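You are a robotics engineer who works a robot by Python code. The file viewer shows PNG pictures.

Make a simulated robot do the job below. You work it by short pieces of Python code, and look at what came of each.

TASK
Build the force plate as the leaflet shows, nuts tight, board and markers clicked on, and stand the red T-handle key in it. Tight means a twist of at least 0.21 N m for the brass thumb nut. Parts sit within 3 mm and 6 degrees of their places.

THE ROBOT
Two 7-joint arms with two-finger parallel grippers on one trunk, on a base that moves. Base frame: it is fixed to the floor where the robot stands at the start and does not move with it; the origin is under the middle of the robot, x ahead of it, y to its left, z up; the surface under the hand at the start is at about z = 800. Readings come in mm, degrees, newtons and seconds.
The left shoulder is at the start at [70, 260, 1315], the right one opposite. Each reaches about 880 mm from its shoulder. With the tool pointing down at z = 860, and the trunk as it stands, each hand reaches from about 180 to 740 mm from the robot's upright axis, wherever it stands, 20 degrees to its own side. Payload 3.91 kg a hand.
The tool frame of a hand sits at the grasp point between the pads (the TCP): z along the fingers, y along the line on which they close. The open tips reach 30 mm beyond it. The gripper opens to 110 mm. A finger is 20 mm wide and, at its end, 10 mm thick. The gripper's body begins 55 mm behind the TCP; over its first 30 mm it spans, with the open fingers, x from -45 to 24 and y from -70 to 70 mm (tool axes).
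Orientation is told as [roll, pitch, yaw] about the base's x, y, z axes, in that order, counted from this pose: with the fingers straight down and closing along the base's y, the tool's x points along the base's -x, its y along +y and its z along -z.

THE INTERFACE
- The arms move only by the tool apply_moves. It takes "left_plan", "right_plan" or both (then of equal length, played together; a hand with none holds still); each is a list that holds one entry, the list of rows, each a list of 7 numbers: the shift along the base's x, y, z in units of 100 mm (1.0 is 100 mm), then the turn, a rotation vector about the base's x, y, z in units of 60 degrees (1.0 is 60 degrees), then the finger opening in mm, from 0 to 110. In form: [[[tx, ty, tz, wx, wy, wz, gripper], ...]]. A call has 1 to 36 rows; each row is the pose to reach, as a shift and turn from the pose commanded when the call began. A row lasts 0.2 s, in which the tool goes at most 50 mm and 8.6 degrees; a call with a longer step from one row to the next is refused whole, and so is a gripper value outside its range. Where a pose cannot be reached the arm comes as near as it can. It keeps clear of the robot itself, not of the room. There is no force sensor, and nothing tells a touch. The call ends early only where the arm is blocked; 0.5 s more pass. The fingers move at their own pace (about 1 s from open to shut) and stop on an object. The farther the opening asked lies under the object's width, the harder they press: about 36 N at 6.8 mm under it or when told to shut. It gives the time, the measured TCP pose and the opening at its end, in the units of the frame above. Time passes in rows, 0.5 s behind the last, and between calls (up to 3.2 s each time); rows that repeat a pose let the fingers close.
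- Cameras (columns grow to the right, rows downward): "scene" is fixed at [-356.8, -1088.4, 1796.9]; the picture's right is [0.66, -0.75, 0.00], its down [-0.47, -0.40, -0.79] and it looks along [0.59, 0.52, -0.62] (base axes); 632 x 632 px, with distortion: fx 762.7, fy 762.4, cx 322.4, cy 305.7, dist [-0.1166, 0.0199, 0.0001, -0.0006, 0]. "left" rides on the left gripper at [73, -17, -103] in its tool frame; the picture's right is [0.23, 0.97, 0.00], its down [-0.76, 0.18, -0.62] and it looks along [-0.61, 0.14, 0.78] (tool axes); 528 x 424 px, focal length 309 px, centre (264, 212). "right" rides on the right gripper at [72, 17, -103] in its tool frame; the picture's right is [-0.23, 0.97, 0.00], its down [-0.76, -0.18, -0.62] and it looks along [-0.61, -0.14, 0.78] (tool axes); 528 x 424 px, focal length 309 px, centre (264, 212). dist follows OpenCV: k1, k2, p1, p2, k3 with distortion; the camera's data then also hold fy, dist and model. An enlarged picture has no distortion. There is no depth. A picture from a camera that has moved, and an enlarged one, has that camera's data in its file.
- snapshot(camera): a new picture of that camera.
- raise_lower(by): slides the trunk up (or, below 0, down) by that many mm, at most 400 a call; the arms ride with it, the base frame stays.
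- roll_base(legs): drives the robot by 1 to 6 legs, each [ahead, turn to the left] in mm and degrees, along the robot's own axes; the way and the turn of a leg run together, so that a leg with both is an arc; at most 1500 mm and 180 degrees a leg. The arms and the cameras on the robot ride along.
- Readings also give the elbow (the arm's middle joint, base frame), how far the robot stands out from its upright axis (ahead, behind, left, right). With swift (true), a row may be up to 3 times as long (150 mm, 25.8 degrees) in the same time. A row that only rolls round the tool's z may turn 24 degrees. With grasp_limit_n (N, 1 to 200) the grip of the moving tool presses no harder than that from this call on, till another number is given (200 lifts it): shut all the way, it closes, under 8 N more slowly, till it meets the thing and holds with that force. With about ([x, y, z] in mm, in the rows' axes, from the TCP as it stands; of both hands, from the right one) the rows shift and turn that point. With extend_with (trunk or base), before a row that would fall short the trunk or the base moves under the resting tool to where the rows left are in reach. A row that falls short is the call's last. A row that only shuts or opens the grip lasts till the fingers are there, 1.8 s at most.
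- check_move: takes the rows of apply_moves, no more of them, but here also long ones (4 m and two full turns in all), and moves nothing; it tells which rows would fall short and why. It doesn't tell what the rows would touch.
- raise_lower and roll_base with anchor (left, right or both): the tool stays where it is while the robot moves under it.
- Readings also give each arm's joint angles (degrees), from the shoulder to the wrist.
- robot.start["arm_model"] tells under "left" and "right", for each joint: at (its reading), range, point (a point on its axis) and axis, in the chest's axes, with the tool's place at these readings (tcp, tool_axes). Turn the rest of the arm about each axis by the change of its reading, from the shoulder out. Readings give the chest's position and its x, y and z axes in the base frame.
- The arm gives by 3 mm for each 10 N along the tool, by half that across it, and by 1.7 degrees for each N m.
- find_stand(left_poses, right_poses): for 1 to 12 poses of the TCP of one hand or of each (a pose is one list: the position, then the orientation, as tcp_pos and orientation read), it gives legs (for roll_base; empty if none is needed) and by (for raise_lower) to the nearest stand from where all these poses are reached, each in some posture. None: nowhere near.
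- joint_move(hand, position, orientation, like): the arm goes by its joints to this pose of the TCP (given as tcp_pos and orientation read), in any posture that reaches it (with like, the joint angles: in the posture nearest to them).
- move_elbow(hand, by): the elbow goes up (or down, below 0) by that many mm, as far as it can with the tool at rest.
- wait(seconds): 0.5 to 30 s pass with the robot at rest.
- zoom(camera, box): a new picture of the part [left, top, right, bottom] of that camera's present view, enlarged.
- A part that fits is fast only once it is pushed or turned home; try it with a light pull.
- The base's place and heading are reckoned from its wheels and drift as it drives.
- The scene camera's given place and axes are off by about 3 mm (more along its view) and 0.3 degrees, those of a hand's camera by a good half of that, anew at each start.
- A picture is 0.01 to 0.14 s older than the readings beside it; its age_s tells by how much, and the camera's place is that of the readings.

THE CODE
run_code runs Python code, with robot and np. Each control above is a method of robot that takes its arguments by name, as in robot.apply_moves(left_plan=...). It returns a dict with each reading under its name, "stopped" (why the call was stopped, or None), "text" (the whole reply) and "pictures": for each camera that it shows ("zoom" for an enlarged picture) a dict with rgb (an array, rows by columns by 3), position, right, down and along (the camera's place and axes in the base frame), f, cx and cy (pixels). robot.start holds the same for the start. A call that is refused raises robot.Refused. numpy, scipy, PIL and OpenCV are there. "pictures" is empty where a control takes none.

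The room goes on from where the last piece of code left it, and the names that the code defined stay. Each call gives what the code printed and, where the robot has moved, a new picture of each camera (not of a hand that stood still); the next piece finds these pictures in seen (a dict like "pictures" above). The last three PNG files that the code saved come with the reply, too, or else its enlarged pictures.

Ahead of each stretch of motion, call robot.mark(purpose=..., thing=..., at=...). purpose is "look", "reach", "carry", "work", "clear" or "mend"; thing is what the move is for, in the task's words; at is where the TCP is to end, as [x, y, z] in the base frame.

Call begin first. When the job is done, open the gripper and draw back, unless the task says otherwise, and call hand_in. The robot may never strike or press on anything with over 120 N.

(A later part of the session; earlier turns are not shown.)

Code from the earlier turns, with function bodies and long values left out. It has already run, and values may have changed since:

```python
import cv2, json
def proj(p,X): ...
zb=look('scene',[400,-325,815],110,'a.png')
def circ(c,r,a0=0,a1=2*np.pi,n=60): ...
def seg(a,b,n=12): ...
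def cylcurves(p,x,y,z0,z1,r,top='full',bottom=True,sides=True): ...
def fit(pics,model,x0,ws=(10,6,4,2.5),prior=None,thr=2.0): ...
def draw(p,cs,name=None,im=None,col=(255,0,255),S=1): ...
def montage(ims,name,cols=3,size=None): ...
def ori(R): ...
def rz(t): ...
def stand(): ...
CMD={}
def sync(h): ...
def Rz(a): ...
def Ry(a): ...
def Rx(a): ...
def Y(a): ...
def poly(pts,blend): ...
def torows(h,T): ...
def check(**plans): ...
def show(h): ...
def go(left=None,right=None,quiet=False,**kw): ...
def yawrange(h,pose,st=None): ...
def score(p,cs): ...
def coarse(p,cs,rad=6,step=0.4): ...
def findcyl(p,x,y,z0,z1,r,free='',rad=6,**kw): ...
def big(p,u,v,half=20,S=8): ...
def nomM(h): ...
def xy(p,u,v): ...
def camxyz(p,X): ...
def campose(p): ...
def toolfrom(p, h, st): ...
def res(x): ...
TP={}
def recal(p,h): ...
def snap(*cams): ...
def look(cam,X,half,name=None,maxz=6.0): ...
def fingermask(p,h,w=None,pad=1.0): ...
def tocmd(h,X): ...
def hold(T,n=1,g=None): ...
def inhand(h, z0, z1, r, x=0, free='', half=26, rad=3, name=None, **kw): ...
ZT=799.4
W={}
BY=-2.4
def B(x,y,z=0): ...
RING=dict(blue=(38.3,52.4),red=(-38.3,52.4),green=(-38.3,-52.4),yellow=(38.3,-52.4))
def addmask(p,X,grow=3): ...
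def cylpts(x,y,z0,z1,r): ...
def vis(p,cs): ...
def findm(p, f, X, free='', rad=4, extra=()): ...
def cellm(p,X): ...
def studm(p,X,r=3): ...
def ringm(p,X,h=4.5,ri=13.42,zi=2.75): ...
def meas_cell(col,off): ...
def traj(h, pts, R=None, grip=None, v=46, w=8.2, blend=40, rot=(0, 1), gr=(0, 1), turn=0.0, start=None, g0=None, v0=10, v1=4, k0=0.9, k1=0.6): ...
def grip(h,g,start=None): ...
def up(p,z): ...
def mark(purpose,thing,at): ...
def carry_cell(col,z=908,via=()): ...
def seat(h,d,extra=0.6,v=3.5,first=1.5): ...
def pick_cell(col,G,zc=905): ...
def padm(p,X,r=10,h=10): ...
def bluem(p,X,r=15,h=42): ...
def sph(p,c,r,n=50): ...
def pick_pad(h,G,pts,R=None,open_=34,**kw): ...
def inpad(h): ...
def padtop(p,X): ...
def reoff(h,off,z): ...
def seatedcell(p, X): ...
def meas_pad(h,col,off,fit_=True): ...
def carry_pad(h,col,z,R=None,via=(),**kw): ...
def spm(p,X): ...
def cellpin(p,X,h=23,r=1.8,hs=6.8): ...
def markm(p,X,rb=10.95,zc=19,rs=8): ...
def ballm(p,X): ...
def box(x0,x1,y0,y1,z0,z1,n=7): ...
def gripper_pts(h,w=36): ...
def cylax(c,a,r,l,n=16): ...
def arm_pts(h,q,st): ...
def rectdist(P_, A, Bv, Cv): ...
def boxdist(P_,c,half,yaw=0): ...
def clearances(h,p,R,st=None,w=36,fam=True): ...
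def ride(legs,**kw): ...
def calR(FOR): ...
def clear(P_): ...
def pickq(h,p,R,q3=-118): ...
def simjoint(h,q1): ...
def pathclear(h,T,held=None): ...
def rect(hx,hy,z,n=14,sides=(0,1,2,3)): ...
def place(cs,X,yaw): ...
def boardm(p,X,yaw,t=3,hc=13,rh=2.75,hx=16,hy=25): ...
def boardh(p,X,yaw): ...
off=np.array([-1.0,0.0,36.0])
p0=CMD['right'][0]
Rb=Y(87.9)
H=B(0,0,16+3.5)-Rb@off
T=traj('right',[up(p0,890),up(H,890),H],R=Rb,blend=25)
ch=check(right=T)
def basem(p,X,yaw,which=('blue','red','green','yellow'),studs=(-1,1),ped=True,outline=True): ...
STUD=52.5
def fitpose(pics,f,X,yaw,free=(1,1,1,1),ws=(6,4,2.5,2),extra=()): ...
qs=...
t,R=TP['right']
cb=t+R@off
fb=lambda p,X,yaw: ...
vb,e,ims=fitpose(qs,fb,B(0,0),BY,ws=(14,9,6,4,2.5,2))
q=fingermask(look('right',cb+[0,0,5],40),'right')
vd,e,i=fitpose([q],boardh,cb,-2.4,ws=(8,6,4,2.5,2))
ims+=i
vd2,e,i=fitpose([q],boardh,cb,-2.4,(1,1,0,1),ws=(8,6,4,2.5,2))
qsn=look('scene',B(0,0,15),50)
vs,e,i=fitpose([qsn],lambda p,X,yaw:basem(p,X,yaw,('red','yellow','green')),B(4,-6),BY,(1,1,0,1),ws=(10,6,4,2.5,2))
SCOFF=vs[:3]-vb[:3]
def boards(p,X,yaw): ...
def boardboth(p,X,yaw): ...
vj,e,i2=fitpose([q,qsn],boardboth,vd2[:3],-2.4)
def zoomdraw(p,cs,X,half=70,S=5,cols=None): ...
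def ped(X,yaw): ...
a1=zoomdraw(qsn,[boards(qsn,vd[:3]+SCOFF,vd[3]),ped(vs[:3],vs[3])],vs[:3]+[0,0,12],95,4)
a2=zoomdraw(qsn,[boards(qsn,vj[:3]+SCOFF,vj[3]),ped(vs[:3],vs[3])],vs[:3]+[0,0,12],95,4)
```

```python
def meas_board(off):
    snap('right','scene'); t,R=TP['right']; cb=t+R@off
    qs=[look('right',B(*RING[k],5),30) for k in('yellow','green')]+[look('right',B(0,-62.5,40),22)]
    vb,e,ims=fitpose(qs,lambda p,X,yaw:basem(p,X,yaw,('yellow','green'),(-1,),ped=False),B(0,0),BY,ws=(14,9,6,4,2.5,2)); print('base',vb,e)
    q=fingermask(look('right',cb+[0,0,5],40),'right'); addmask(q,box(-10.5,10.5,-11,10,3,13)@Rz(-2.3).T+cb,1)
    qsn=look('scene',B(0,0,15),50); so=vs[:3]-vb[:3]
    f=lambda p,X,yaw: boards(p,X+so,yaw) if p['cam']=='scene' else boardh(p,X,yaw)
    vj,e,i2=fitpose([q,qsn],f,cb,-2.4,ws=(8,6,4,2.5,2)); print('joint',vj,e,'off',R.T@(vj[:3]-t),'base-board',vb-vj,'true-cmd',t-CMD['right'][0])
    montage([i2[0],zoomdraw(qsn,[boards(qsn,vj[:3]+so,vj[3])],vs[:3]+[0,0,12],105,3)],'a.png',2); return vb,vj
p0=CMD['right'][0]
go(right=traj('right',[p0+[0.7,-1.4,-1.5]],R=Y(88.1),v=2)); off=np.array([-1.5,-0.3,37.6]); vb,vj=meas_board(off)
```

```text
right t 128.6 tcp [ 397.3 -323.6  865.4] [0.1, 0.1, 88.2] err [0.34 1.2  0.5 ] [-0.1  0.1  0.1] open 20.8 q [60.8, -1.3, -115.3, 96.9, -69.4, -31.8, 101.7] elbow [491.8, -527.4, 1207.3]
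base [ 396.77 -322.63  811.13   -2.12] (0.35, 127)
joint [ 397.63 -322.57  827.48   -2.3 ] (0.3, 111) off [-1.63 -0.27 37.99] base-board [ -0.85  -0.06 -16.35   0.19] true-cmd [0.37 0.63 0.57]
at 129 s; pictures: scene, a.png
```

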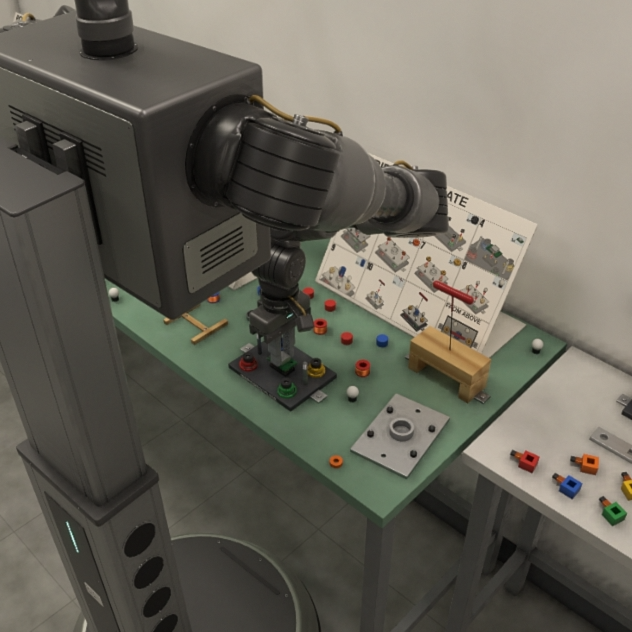

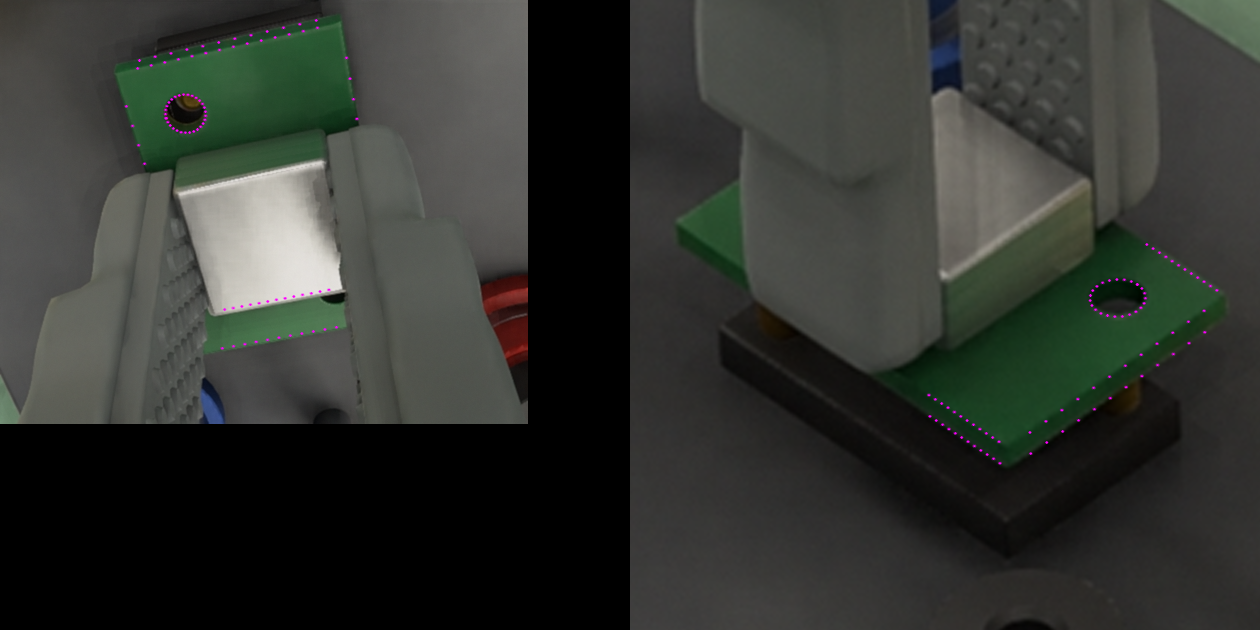

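```python
off=np.array([-1.6,-0.3,38.0]); p0=CMD['right'][0]
mark('work','board',p0-[0,0,10.3])
go(right=traj('right',[p0+[-0.7,0,-0.4],p0+[-0.7,0,-9.5]],v=2.2,v0=1,v1=2.2,blend=0.5)); vb,vj=meas_board(off)
```

```text
right t 129.9 tcp [ 396.8 -324.2  856.8] [0.2, 0.2, 88.3] err [0.54 0.6  1.4 ] [-0.19  0.21  0.2 ] open 20.8 q [59.8, -1.3, -115.8, 95.1, -67.9, -32.1, 99.7] elbow [490.3, -527.5, 1201.2]
base [ 396.73 -322.66  810.38   -2.15] (0.32, 131)
joint [ 396.9  -323.03  818.16   -1.79] (0.29, 103) off [-1.37 -0.09 37.68] base-board [-0.18  0.37 -7.79 -0.35] true-cmd [0.58 0.46 0.45]
at 130 s; pictures: scene, right, a.png
```

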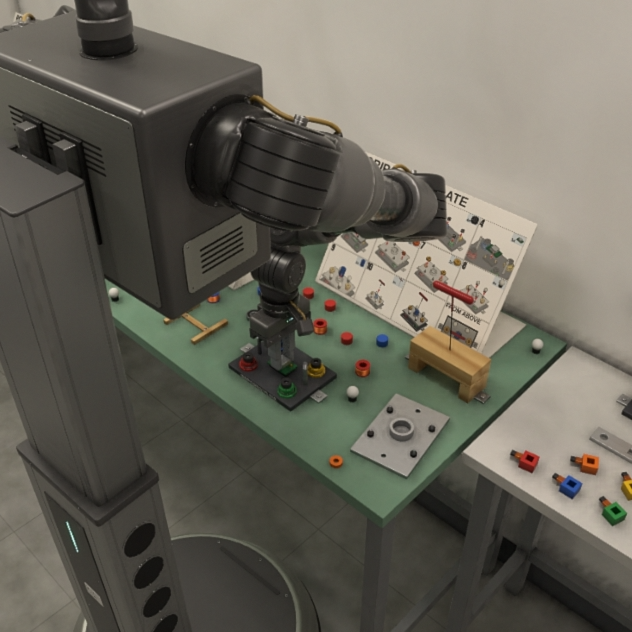

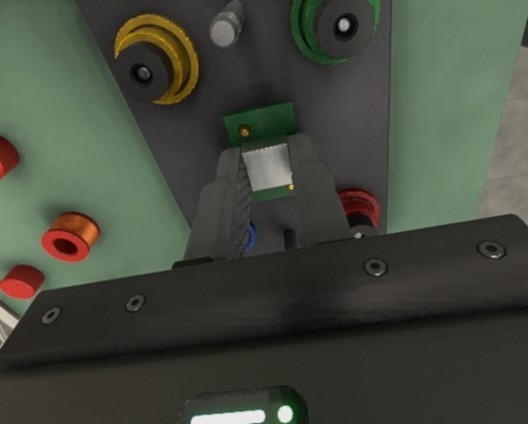

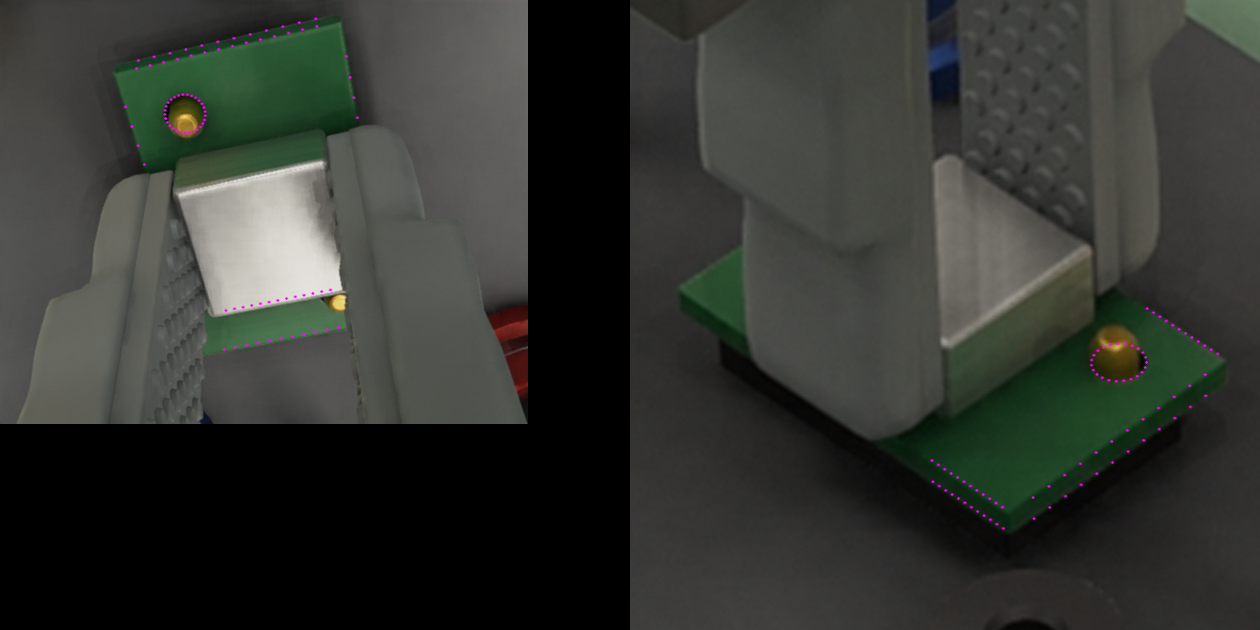

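```python
p0=CMD['right'][0]; zfree=p0[2]
go(right=hold(traj('right',[p0+[-0.2,0.3,-8]],v=2.2),1)); vb,vj=meas_board(off)
```

```text
right t 131.0 tcp [ 398.  -323.9  853.3] [0.0, 0.1, 88.3] err [1.94 0.6  5.9 ] [-0.1  0.   0.2] open 20.8 q [59.5, -1.3, -115.8, 94.6, -67.8, -32.2, 99.3] elbow [487.7, -528.2, 1201.9]
base [ 397.56 -322.66  810.5    -2.12] (0.27, 132)
joint [ 397.55 -322.7   816.18   -2.33] (0.34, 104) off [-1.37 -0.23 37.49] base-board [ 0.01  0.04 -5.69  0.21] true-cmd [1.21 0.47 6.27]
at 131 s; pictures: scene, a.png
```

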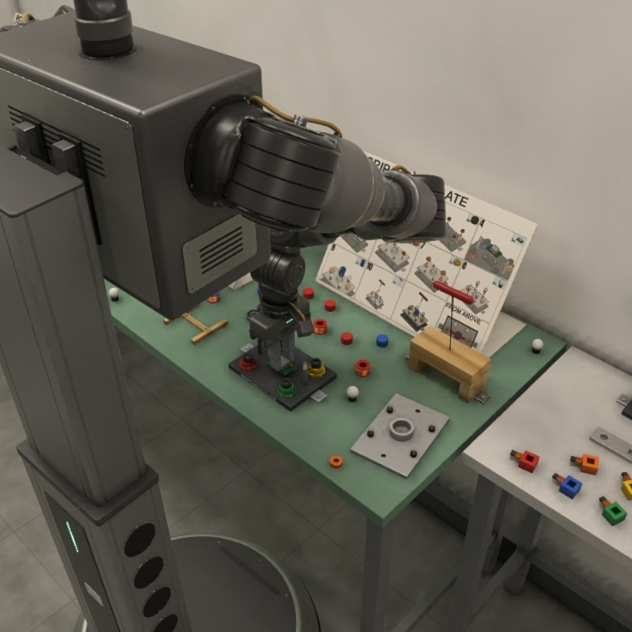

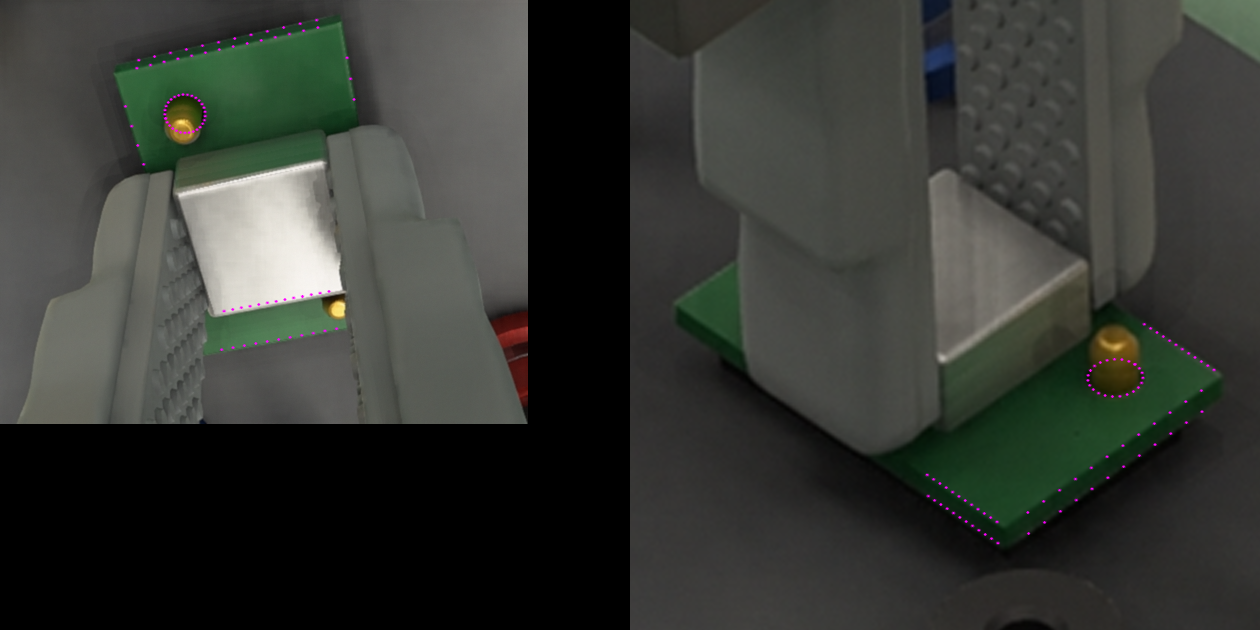

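```python
p0=CMD['right'][0]
go(right=traj('right',[p0+[0.3,0,5.7+1.6]],v=2.5)); vb,vj=meas_board(off)
```

```text
right t 131.9 tcp [ 398.  -323.9  853.3] [0.1, 0.1, 88.3] err [ 1.64  0.6  -1.4 ] [-0.1  0.1  0.2] open 20.8 q [59.5, -1.2, -115.7, 95.0, -68.0, -32.4, 99.6] elbow [487.7, -528.2, 1201.9]
base [ 397.53 -322.65  810.47   -2.08] (0.29, 138)
joint [ 397.63 -322.68  816.16   -2.42] (0.34, 103) off [-1.39 -0.29 37.55] base-board [-0.09  0.02 -5.69  0.35] true-cmd [ 0.96  0.48 -0.98]
at 132 s; pictures: scene, a.png
```

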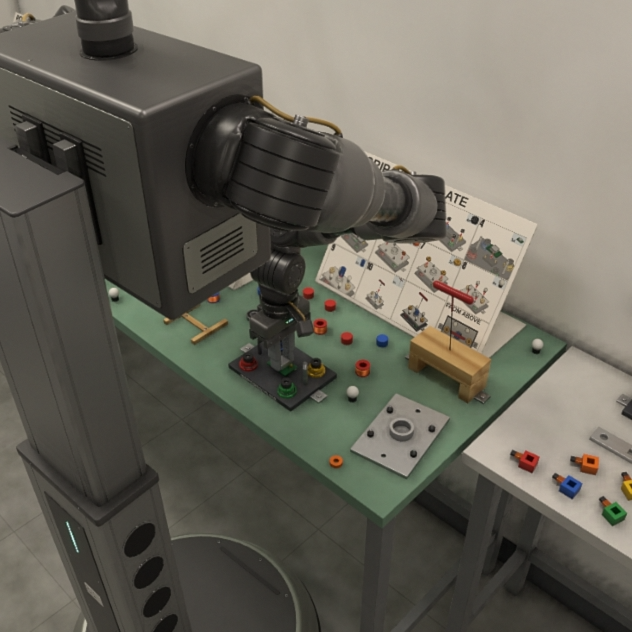

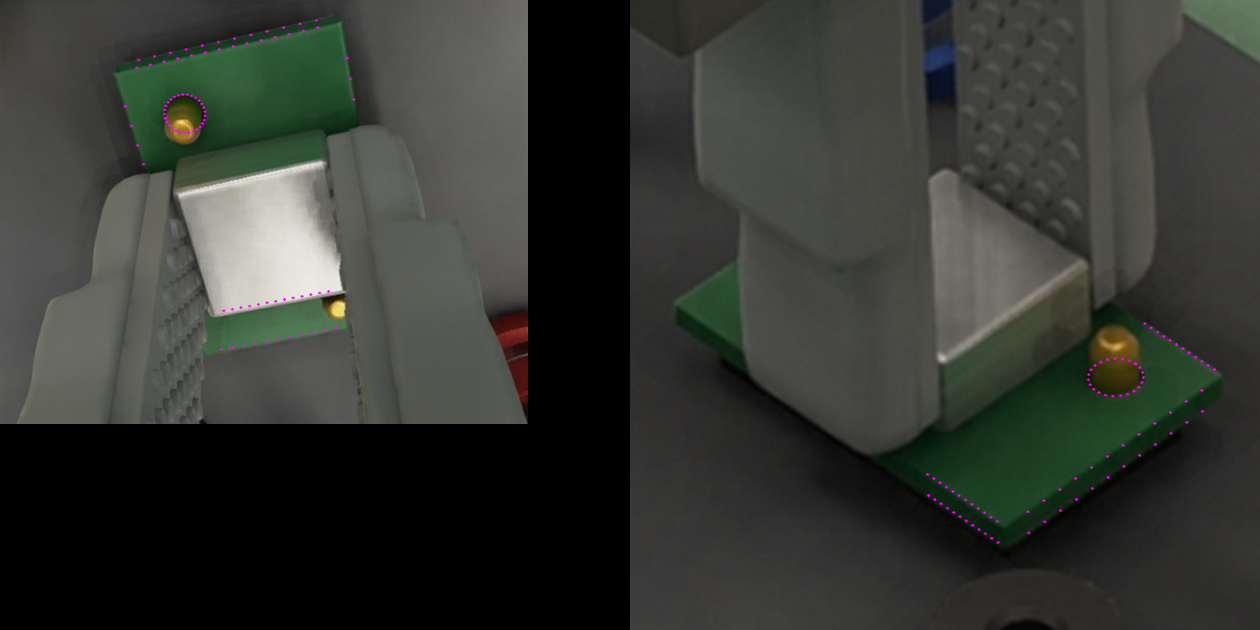

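```python
p0=CMD['right'][0]
go(right=traj('right',[p0+[0,0,1.3]],v=2.5)); vb,vj=meas_board(off)
```

```text
right t 132.2 tcp [ 398.  -323.9  853.3] [0.1, 0.1, 88.3] err [ 1.64  0.6  -2.7 ] [-0.1  0.1  0.2] open 20.8 q [59.5, -1.2, -115.7, 95.0, -68.0, -32.4, 99.6] elbow [487.7, -528.2, 1201.9]
base [ 397.54 -322.65  810.39   -2.08] (0.32, 138)
joint [ 397.6  -322.63  816.04   -2.33] (0.4, 103) off [-1.42 -0.26 37.63] base-board [-0.06 -0.01 -5.65  0.25] true-cmd [ 0.97  0.48 -2.33]
at 132 s; pictures: scene, a.png
```

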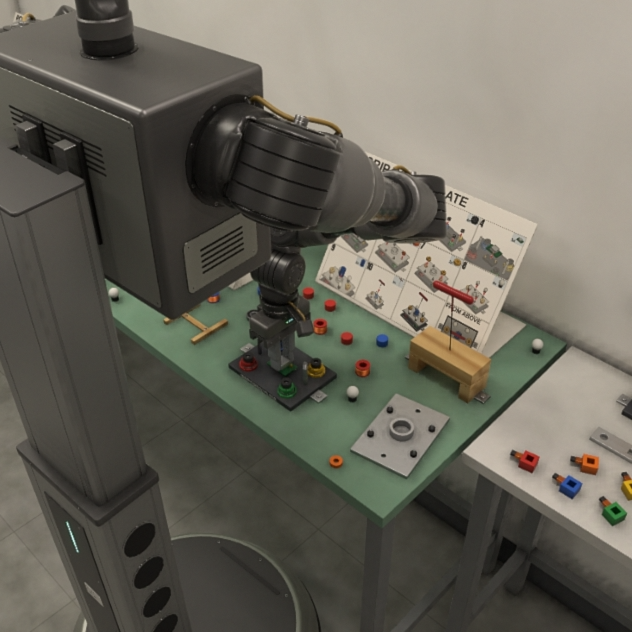

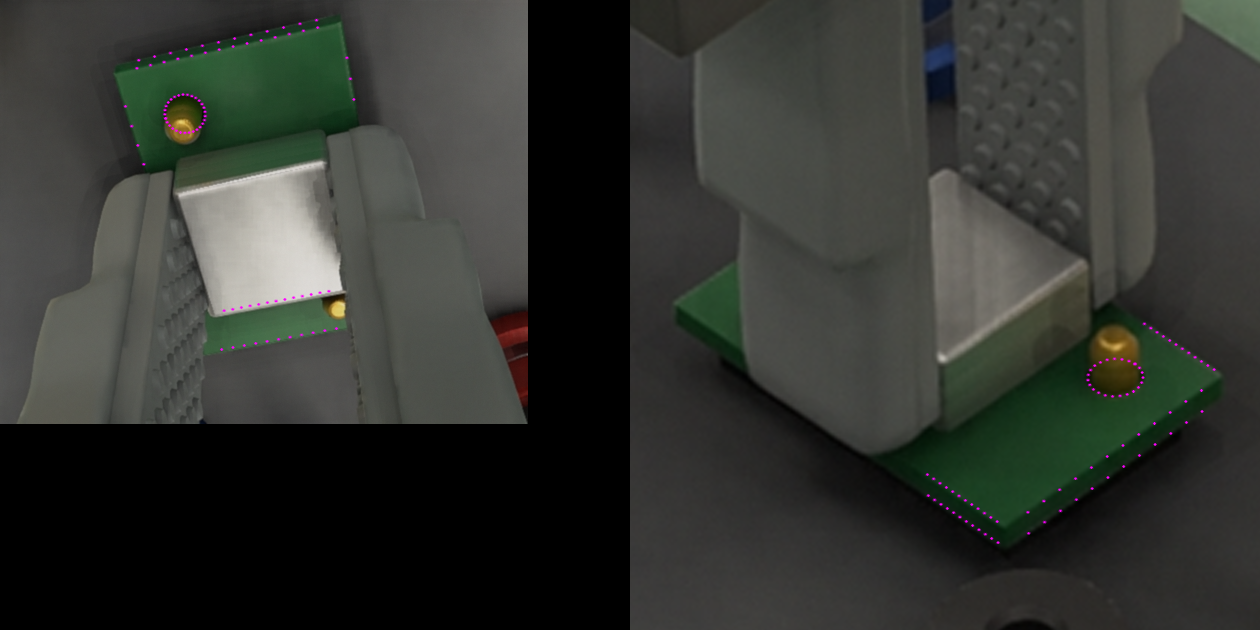

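```python
p0=CMD['right'][0]; BC=np.array([396.9,-322.4]); BY=-2.2
G=np.array([418.2,-588.5,866.])
T=traj('right',[up(p0,915),up(G,905),G],R=Y(97.8),blend=[22,30],rot=(0.2,0.8),start=(p0,CMD['right'][1],36.),grip=58,gr=(0.3,0.7)); ch=check(right=T); print(len(T),pathclear('right',T),ch)
if 'short' not in ch:
    mark('clear','board',p0); go(right=grip('right',36),quiet=True)
    mark('reach','top plate',G-[0,0,27]); go(right=T); snap('right','scene')
    qpl=fingermask(look('right',[418,-588,810],100,'a.png'),'right'); look('scene',B(0,0,10),60,'b.png')
```

```text
11 {'motor': 240, 'force': 183, 'wall': 360, 'key': 94, 'stand': 99, 'table': 36} every row is in reach
right t 135.6 tcp [ 419.6 -589.5  866.9] [0.1, 0.0, 98.1] err [ 1.4 -1.   0.9] [-0.01  0.1   0.3 ] open 57.9 q [66.0, 40.7, -123.3, 113.3, -48.8, -34.6, 58.0] elbow [444.1, -794.1, 1265.5]
at 136 s; pictures: scene, right, a.png, b.png
```

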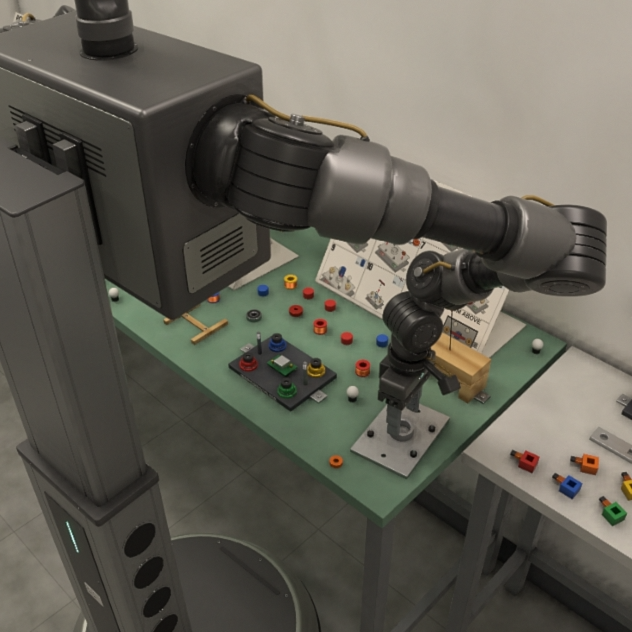

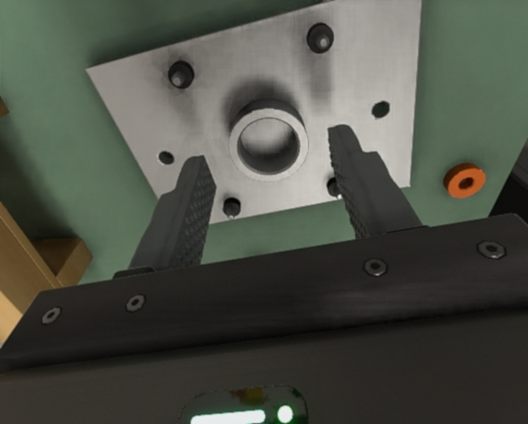

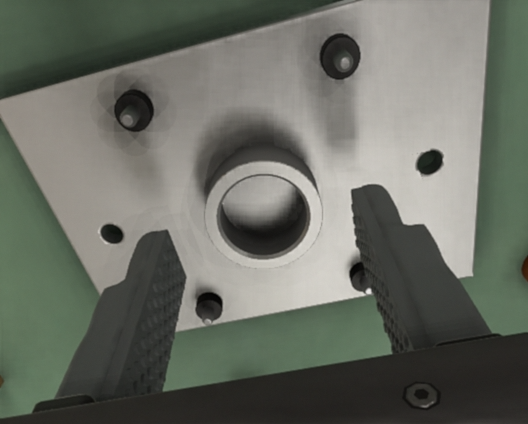

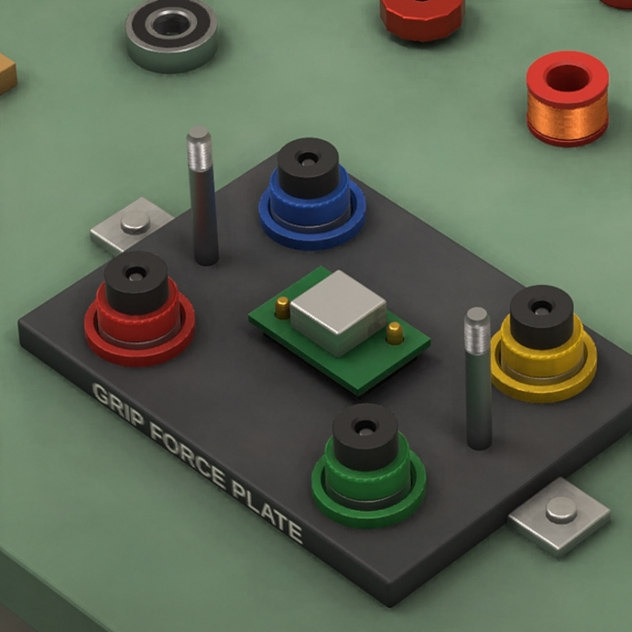

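```python
def platem(p,X,yaw,hy=62.5,rh=5.2,hr=16,a=55,b=80,ri=16.8):
    cs=place(rect(a,b,0,n=24)+[circ([0,s_*hy,0],rh,n=30) for s_ in(-1,1)],X,yaw)
    return cs+cylcurves(p,X[0],X[1],X[2],X[2]+hr,21,sides=False)+[circ(X+[0,0,hr],ri,n=40)]
Xp=np.array([418.2,-588.5,ZT+7]); d=coarse(qpl,platem(qpl,Xp,-82.3),4); Xp[:2]+=d
pics=[qpl]+[fingermask(look('right',Xp+Rz(-82.3)@[0,y_,0],30),'right') for y_ in(-62.5,0,62.5)]
v,e,ims=fitpose(pics,platem,Xp,-82.3,(1,1,0,1),ws=(12,8,5,3,2),extra=(62.5,5.2,16,55,80,16.8)); print(v,e,TP['right'][0],ori(TP['right'][1]))
montage(ims,'a.png',2)
q=look('right',W['sp2']+[0,0,4],24); vv,e,i=findm(q,spm,W['sp2'],'',rad=4); print('sp2',vv,e); W['sp2']=vv
```

```text
[ 418.49 -587.99  806.4   -81.78   62.65    4.58   15.87   55.66   80.16   16.79] (0.29, 297) [ 418.57 -589.6   867.56] [ 0.07 -0.03 97.94]
sp2 [ 295.88 -544.01  799.4 ] (0.17, 72)
at 136 s; pictures: a.png
```

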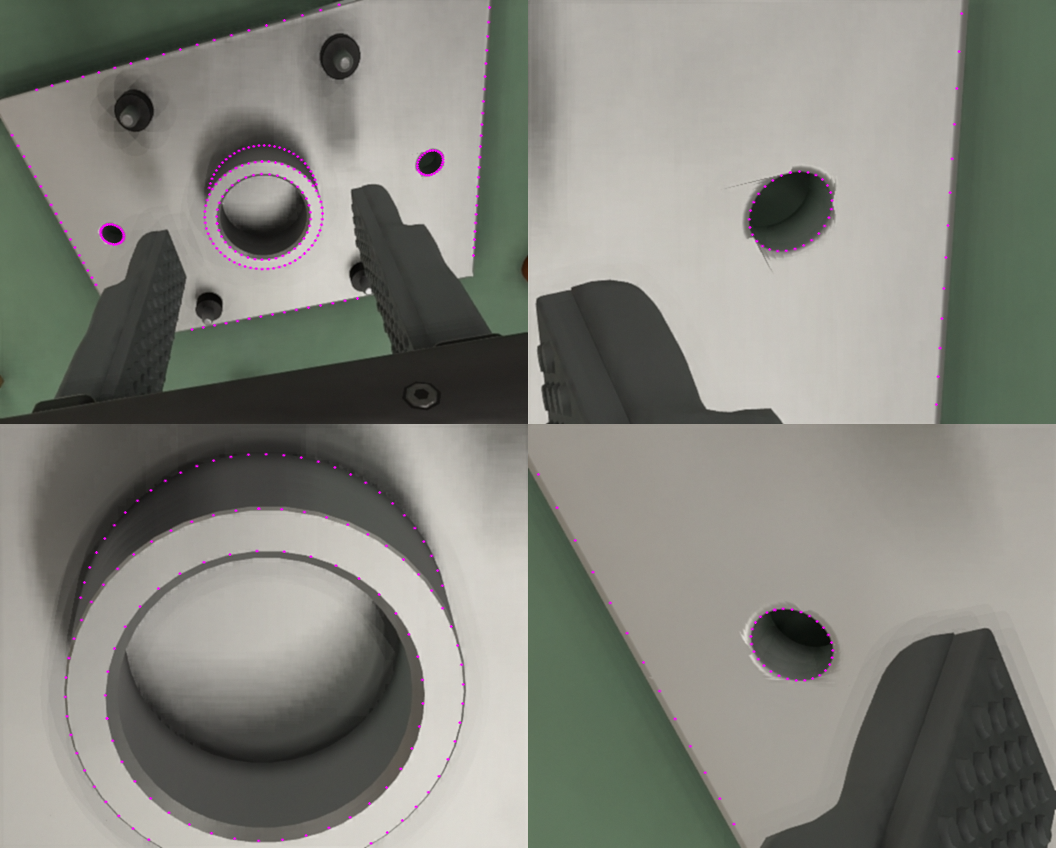

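```python
G=tocmd('right',[v[0],v[1],0])+[0.2,-0.2,0]; G[2]=838.4
T=hold(traj('right',[up(G,856),G],R=Y(98.05),v=10,blend=5,grip=54),1,30); go(right=T); snap('right')
def platem(p,X,yaw):
    cs=place(rect(55.7,80.1,-0.2,n=24)+[circ([0,s_*62.5,-0.3],4.58,n=30) for s_ in(-1,1)],X,yaw)
    return cs+cylcurves(p,X[0],X[1],X[2],X[2]+15.8,21,sides=False)+[circ(X+[0,0,15.9],16.8,n=40)]
def plate_in_hand(offz=33):
    t,R=TP['right']; Xp=t+R@[0,0,offz]; yw=ori(R)[2]-180
    pics=[fingermask(look('right',Xp,100),'right')]+[fingermask(look('right',Xp+Rz(yw)@[0,y_,0],30),'right') for y_ in(-62.5,0,62.5)]
    v,e,ims=fitpose(pics,platem,Xp,yw,ws=(16,12,8,5,3,2)); print('plate',v,e,'off',R.T@(v[:3]-t),'dyaw',v[3]-yw); return v,ims,pics
v,ims,pics=plate_in_hand(); montage(ims,'a.png',2); t,R=TP['right']; off=R.T@(v[:3]-t); dyaw=v[3]-(ori(R)[2]-180)
```

```text
right t 137.5 tcp [ 419.2 -586.8  839.8] [0.3, 0.0, 98.0] err [0.88 0.29 1.4 ] [-0.04  0.3  -0.05] open 41.6 q [62.7, 39.2, -123.0, 108.2, -45.5, -34.2, 54.2] elbow [438.3, -783.3, 1247.0]
plate [ 419.63 -588.13  806.44  -81.67] (0.35, 242) off [ 1.14 -0.36 33.25] dyaw 0.3200860239675336
at 138 s; pictures: scene, right, a.png
```

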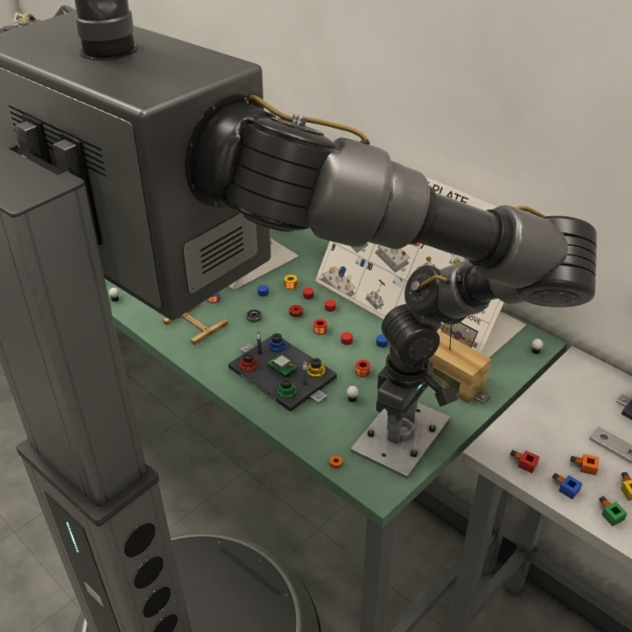

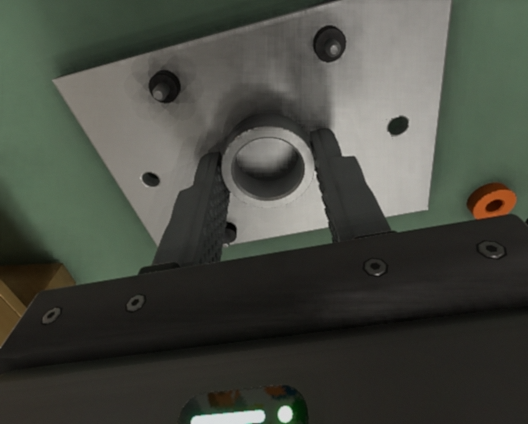

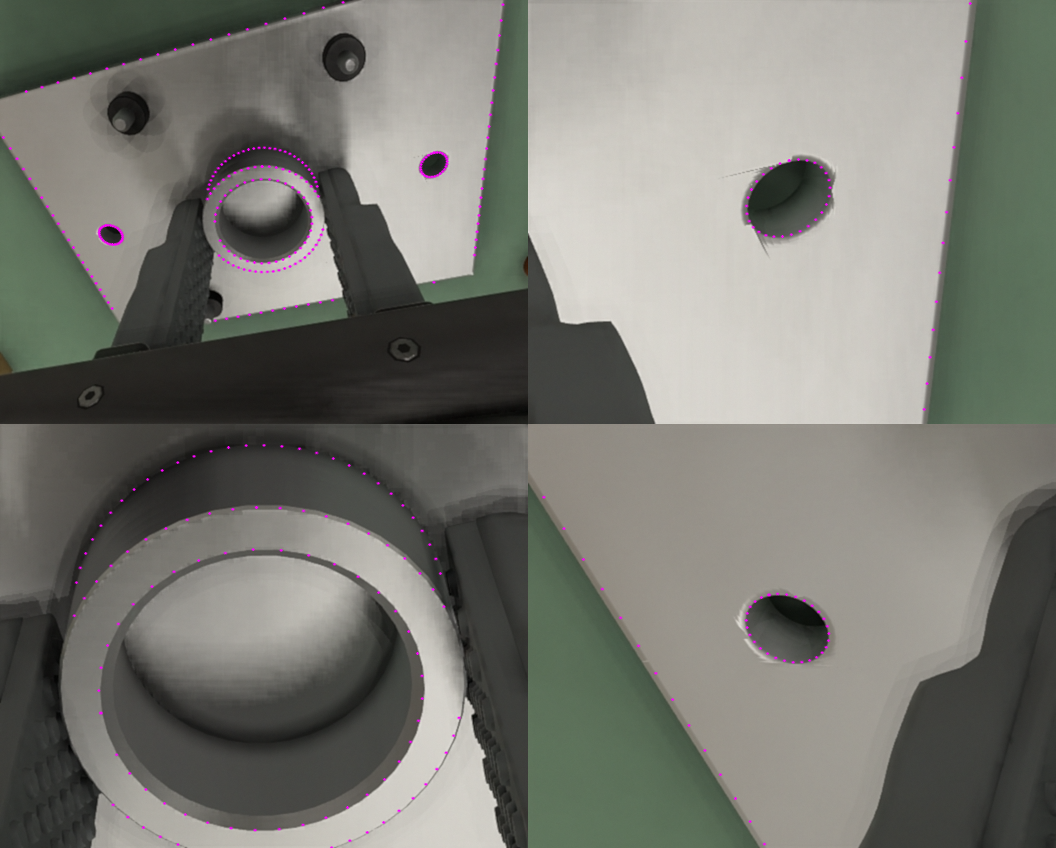

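```python
p0=CMD['right'][0]; Rp=Y(180+BY-dyaw-0.1)
H=B(0,0,STUD+4.5+7)-Rp@off
T=traj('right',[up(p0,928),up(H,928),H],R=Rp,blend=[35,16],rot=(0.13,0.85),v=32,v0=6,w=6.5); ch=check(right=T)
heldplate=box(-56,56,-80,80,33,40); print(len(T),pathclear('right',T,heldplate),ch)
mark('carry','top plate',H-[0,0,31]); go(right=T); snap('right','scene')
v,ims,pics=plate_in_hand(); montage(ims,'a.png',2); qsn=look('scene',B(0,0,30),100,'b.png')
```

```text
19 {'motor': 198, 'force': 136, 'wall': 331, 'key': 76, 'stand': 52, 'table': 8} every row is in reach
right t 141.8 tcp [ 394.4 -322.9  906. ] [0.1, 0.1, 177.5] err [-1.35 -0.19 -2.15] [-0.1  -0.1   0.12] open 41.6 q [70.9, -5.6, -122.0, 105.4, -65.8, -26.1, 24.2] elbow [516.6, -499.6, 1267.7]
plate [ 395.39 -322.91  874.23   -2.34] (0.37, 253) off [ 1.23 -0.3  33.08] dyaw 0.21957760081122846
at 142 s; pictures: scene, right, a.png, b.png
```

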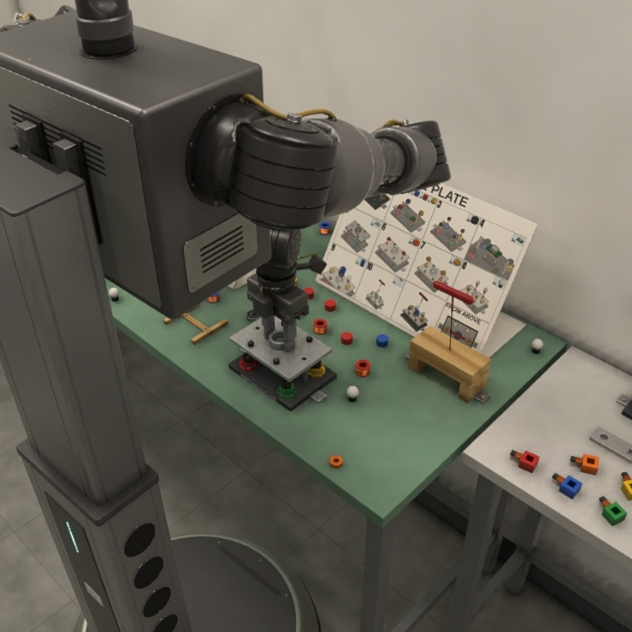

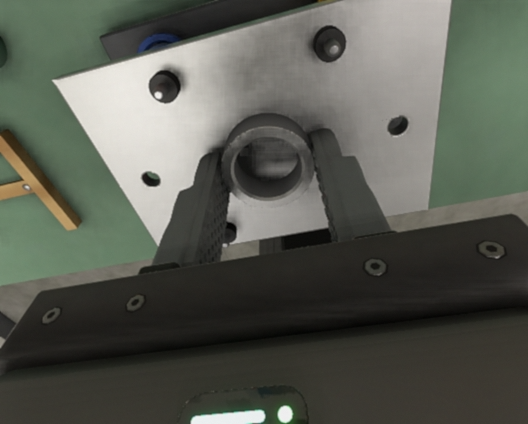

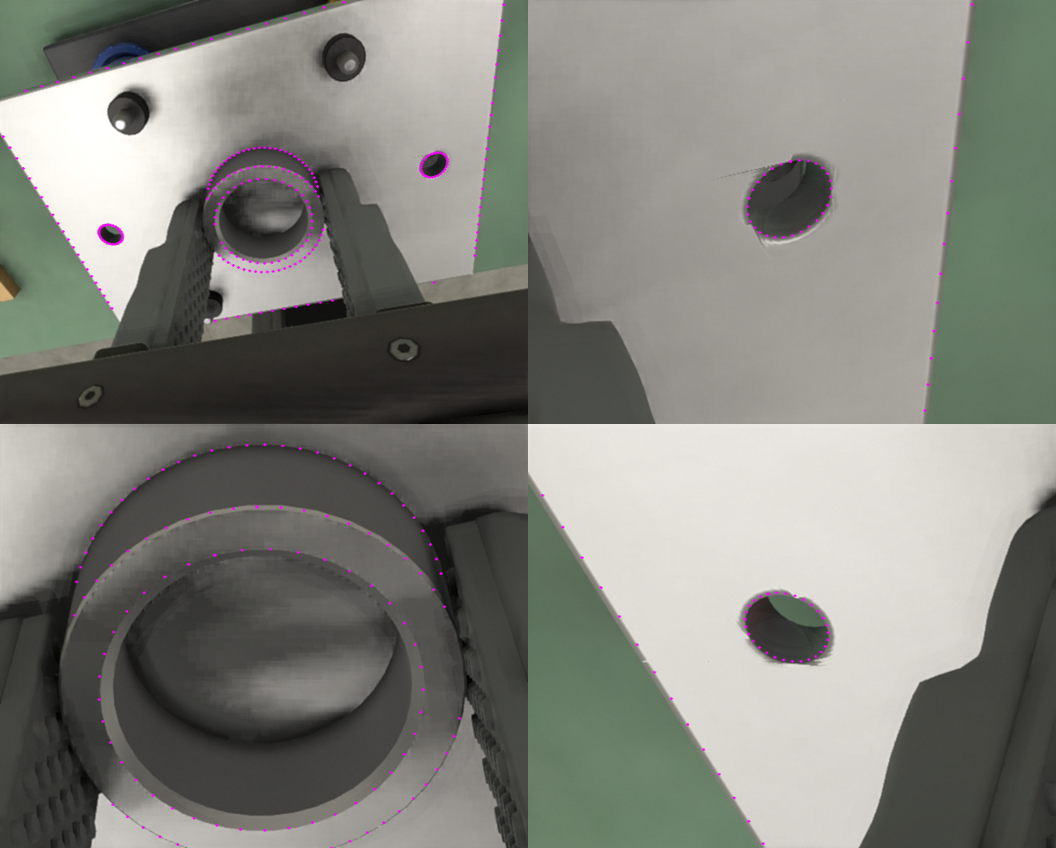

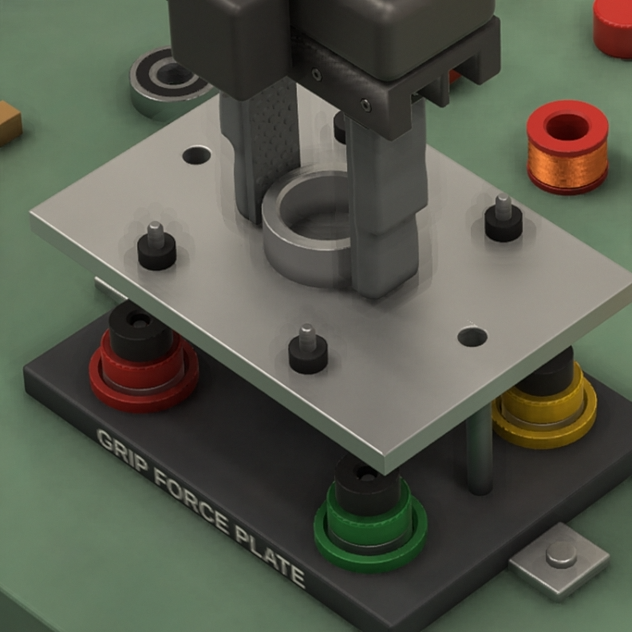

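```python
def baseout(p,X,yaw,a=62,b=85): return place(rect(a,b,-0.3,n=24),X,yaw)
fS=lambda p,X,yaw,a,b,st: baseout(p,X,yaw,a,b)+sum([cylcurves(p,*(X+Rz(yaw)@[*RING[k],0]),X[2]+4.5,17.6,sides=False) for k in RING],[])+[circ(X+Rz(yaw)@[0,62.5*s_,st],3.0,n=24) for s_ in(-1,1)]
vS,e,ims=fitpose([zb],fS,np.array([402.,-327,810.6-3]),-2.4,(1,1,0,1),extra=(62,85,53)); print('scene base',vS,e)
SB=vS[:3].copy(); SY=vS[3]; BA_,BB_=vS[4:6]
def plates(p,X,yaw):
    return place(rect(55.7,80.1,-0.2,n=20,sides=(1,2))+rect(55.7,80.1,-6.8,n=20,sides=(1,2))+[circ([0,s_*62.5,-0.3],4.58,n=30) for s_ in(-1,1)],X,yaw)
def meas_plate(rel0):
    snap('right','scene'); v,ims,pics=plate_in_hand()
    qh=[look('right',B(55,y_,0),42) for y_ in(62,0)]; qs_=look('scene',B(0,0,45),100)
    for q in qh: addmask(q,box(-56,56,-80,80,-7,0)@Rz(v[3]).T+v[:3],2)
    def f(p,rel,dy):
        if p['cam']=='scene': return plates(p,SB+rel,SY+dy)
        X=v[:3]-rel; yaw=v[3]-dy
        return place([seg([BA_,-BB_,-.3],[BA_,BB_,-.3],40),seg([BA_,BB_,-.3],[40,BB_,-.3],12)],X,yaw)+basem(p,X,yaw,('blue','yellow'),(),False)
    r_,e,ims=fitpose(qh+[qs_],f,rel0,0.,ws=(14,10,6,4,2.5,2)); print('plate-base',r_,e,'base(hand)',v[:3]-r_[:3],v[3]-r_[3],'true-cmd',TP['right'][0]-CMD['right'][0])
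    montage(ims,'a.png',3); return r_
rel=meas_plate(np.array([-1.5,-0.5,63.5]))
```

```text
scene base [ 401.13 -327.85  807.6    -2.53   61.58   85.35   53.55] (0.11, 391)
plate [ 395.42 -322.89  874.27   -2.35] (0.37, 260) off [ 1.26 -0.31 33.03] dyaw 0.20845995501490844
plate-base [-1.65 -0.46 64.74 -0.28] (0.26, 99) base(hand) [ 397.07 -322.44  809.53] -2.067984450264519 true-cmd [-1.62 -0.41 -0.85]
at 142 s; pictures: a.png
```

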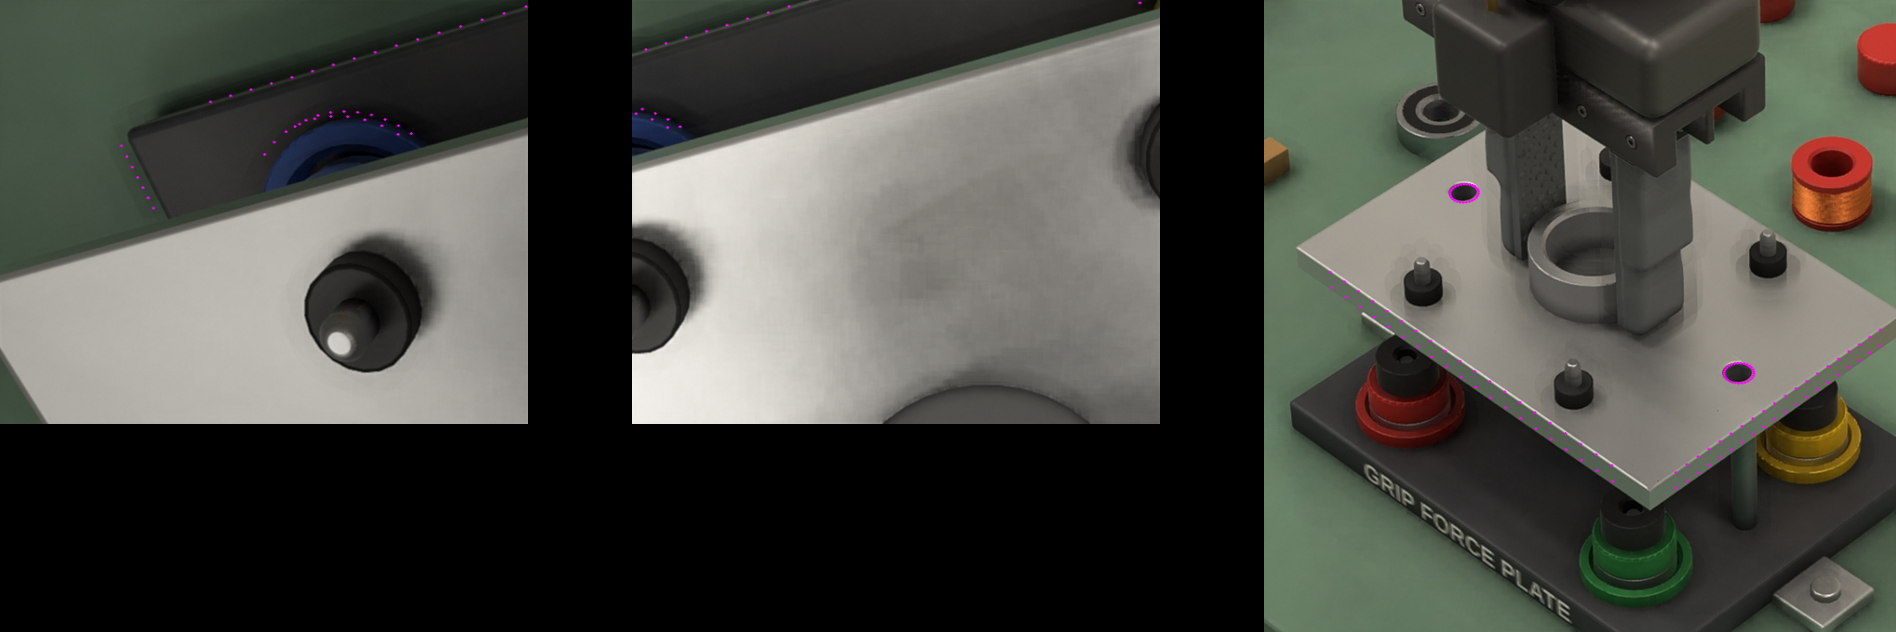

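```python
def meas_plate(rel0):
    snap('right','scene'); v,ims,pics=plate_in_hand()
    qh=[look('right',B(52,y_,3),24) for y_ in(52,-40)]; qs_=look('scene',B(0,0,45),100)
    for q in qh: addmask(q,box(-56,56,-80,80,-7,0)@Rz(v[3]).T+v[:3],3)
    def ringarc(p,X,yaw): return [circ(X+Rz(yaw)@[*RING[k],4.3],17.6,-1.6,1.6,70) for k in('blue','yellow')]
    vb,e,i0=fitpose(qh,ringarc,np.r_[v[:2]-rel0[:2],v[2]-rel0[2]],v[3],(1,1,0,0),ws=(25,18,12,8,5,3,2)); print('hand only base',vb,e,'plate-base',v-vb)
    vp,e,i1=fitpose([qs_],plates,SB+rel0,SY,(1,1,0,1)); print('scene only plate-base',vp-np.r_[SB,SY],e)
    f=lambda p,rel,dy: plates(p,SB+rel,SY+dy) if p['cam']=='scene' else ringarc(p,v[:3]-rel,v[3]-dy)
    r_,e,ims=fitpose(qh+[qs_],f,(v-vb)[:3],0.,ws=(8,6,4,2.5,2)); print('joint plate-base',r_,e,'true-cmd',TP['right'][0]-CMD['right'][0])
    montage(ims,'a.png',3); return r_
rel=meas_plate(np.array([-0.8,0.3,63.8]))
```

```text
plate [ 395.4  -322.9   874.27   -2.33] (0.36, 260) off [ 1.24 -0.31 33.03] dyaw 0.23008398467515345
hand only base [ 395.79 -325.25  810.47   -2.33] (0.16, 26) plate-base [-0.4   2.36 63.8   0.  ]
scene only plate-base [-0.9   0.95 63.8  -0.35] (0.24, 71)
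joint plate-base [-0.48  1.39 63.28 -0.34] (0.14, 101) true-cmd [-1.62 -0.41 -0.85]
at 142 s; pictures: a.png
```

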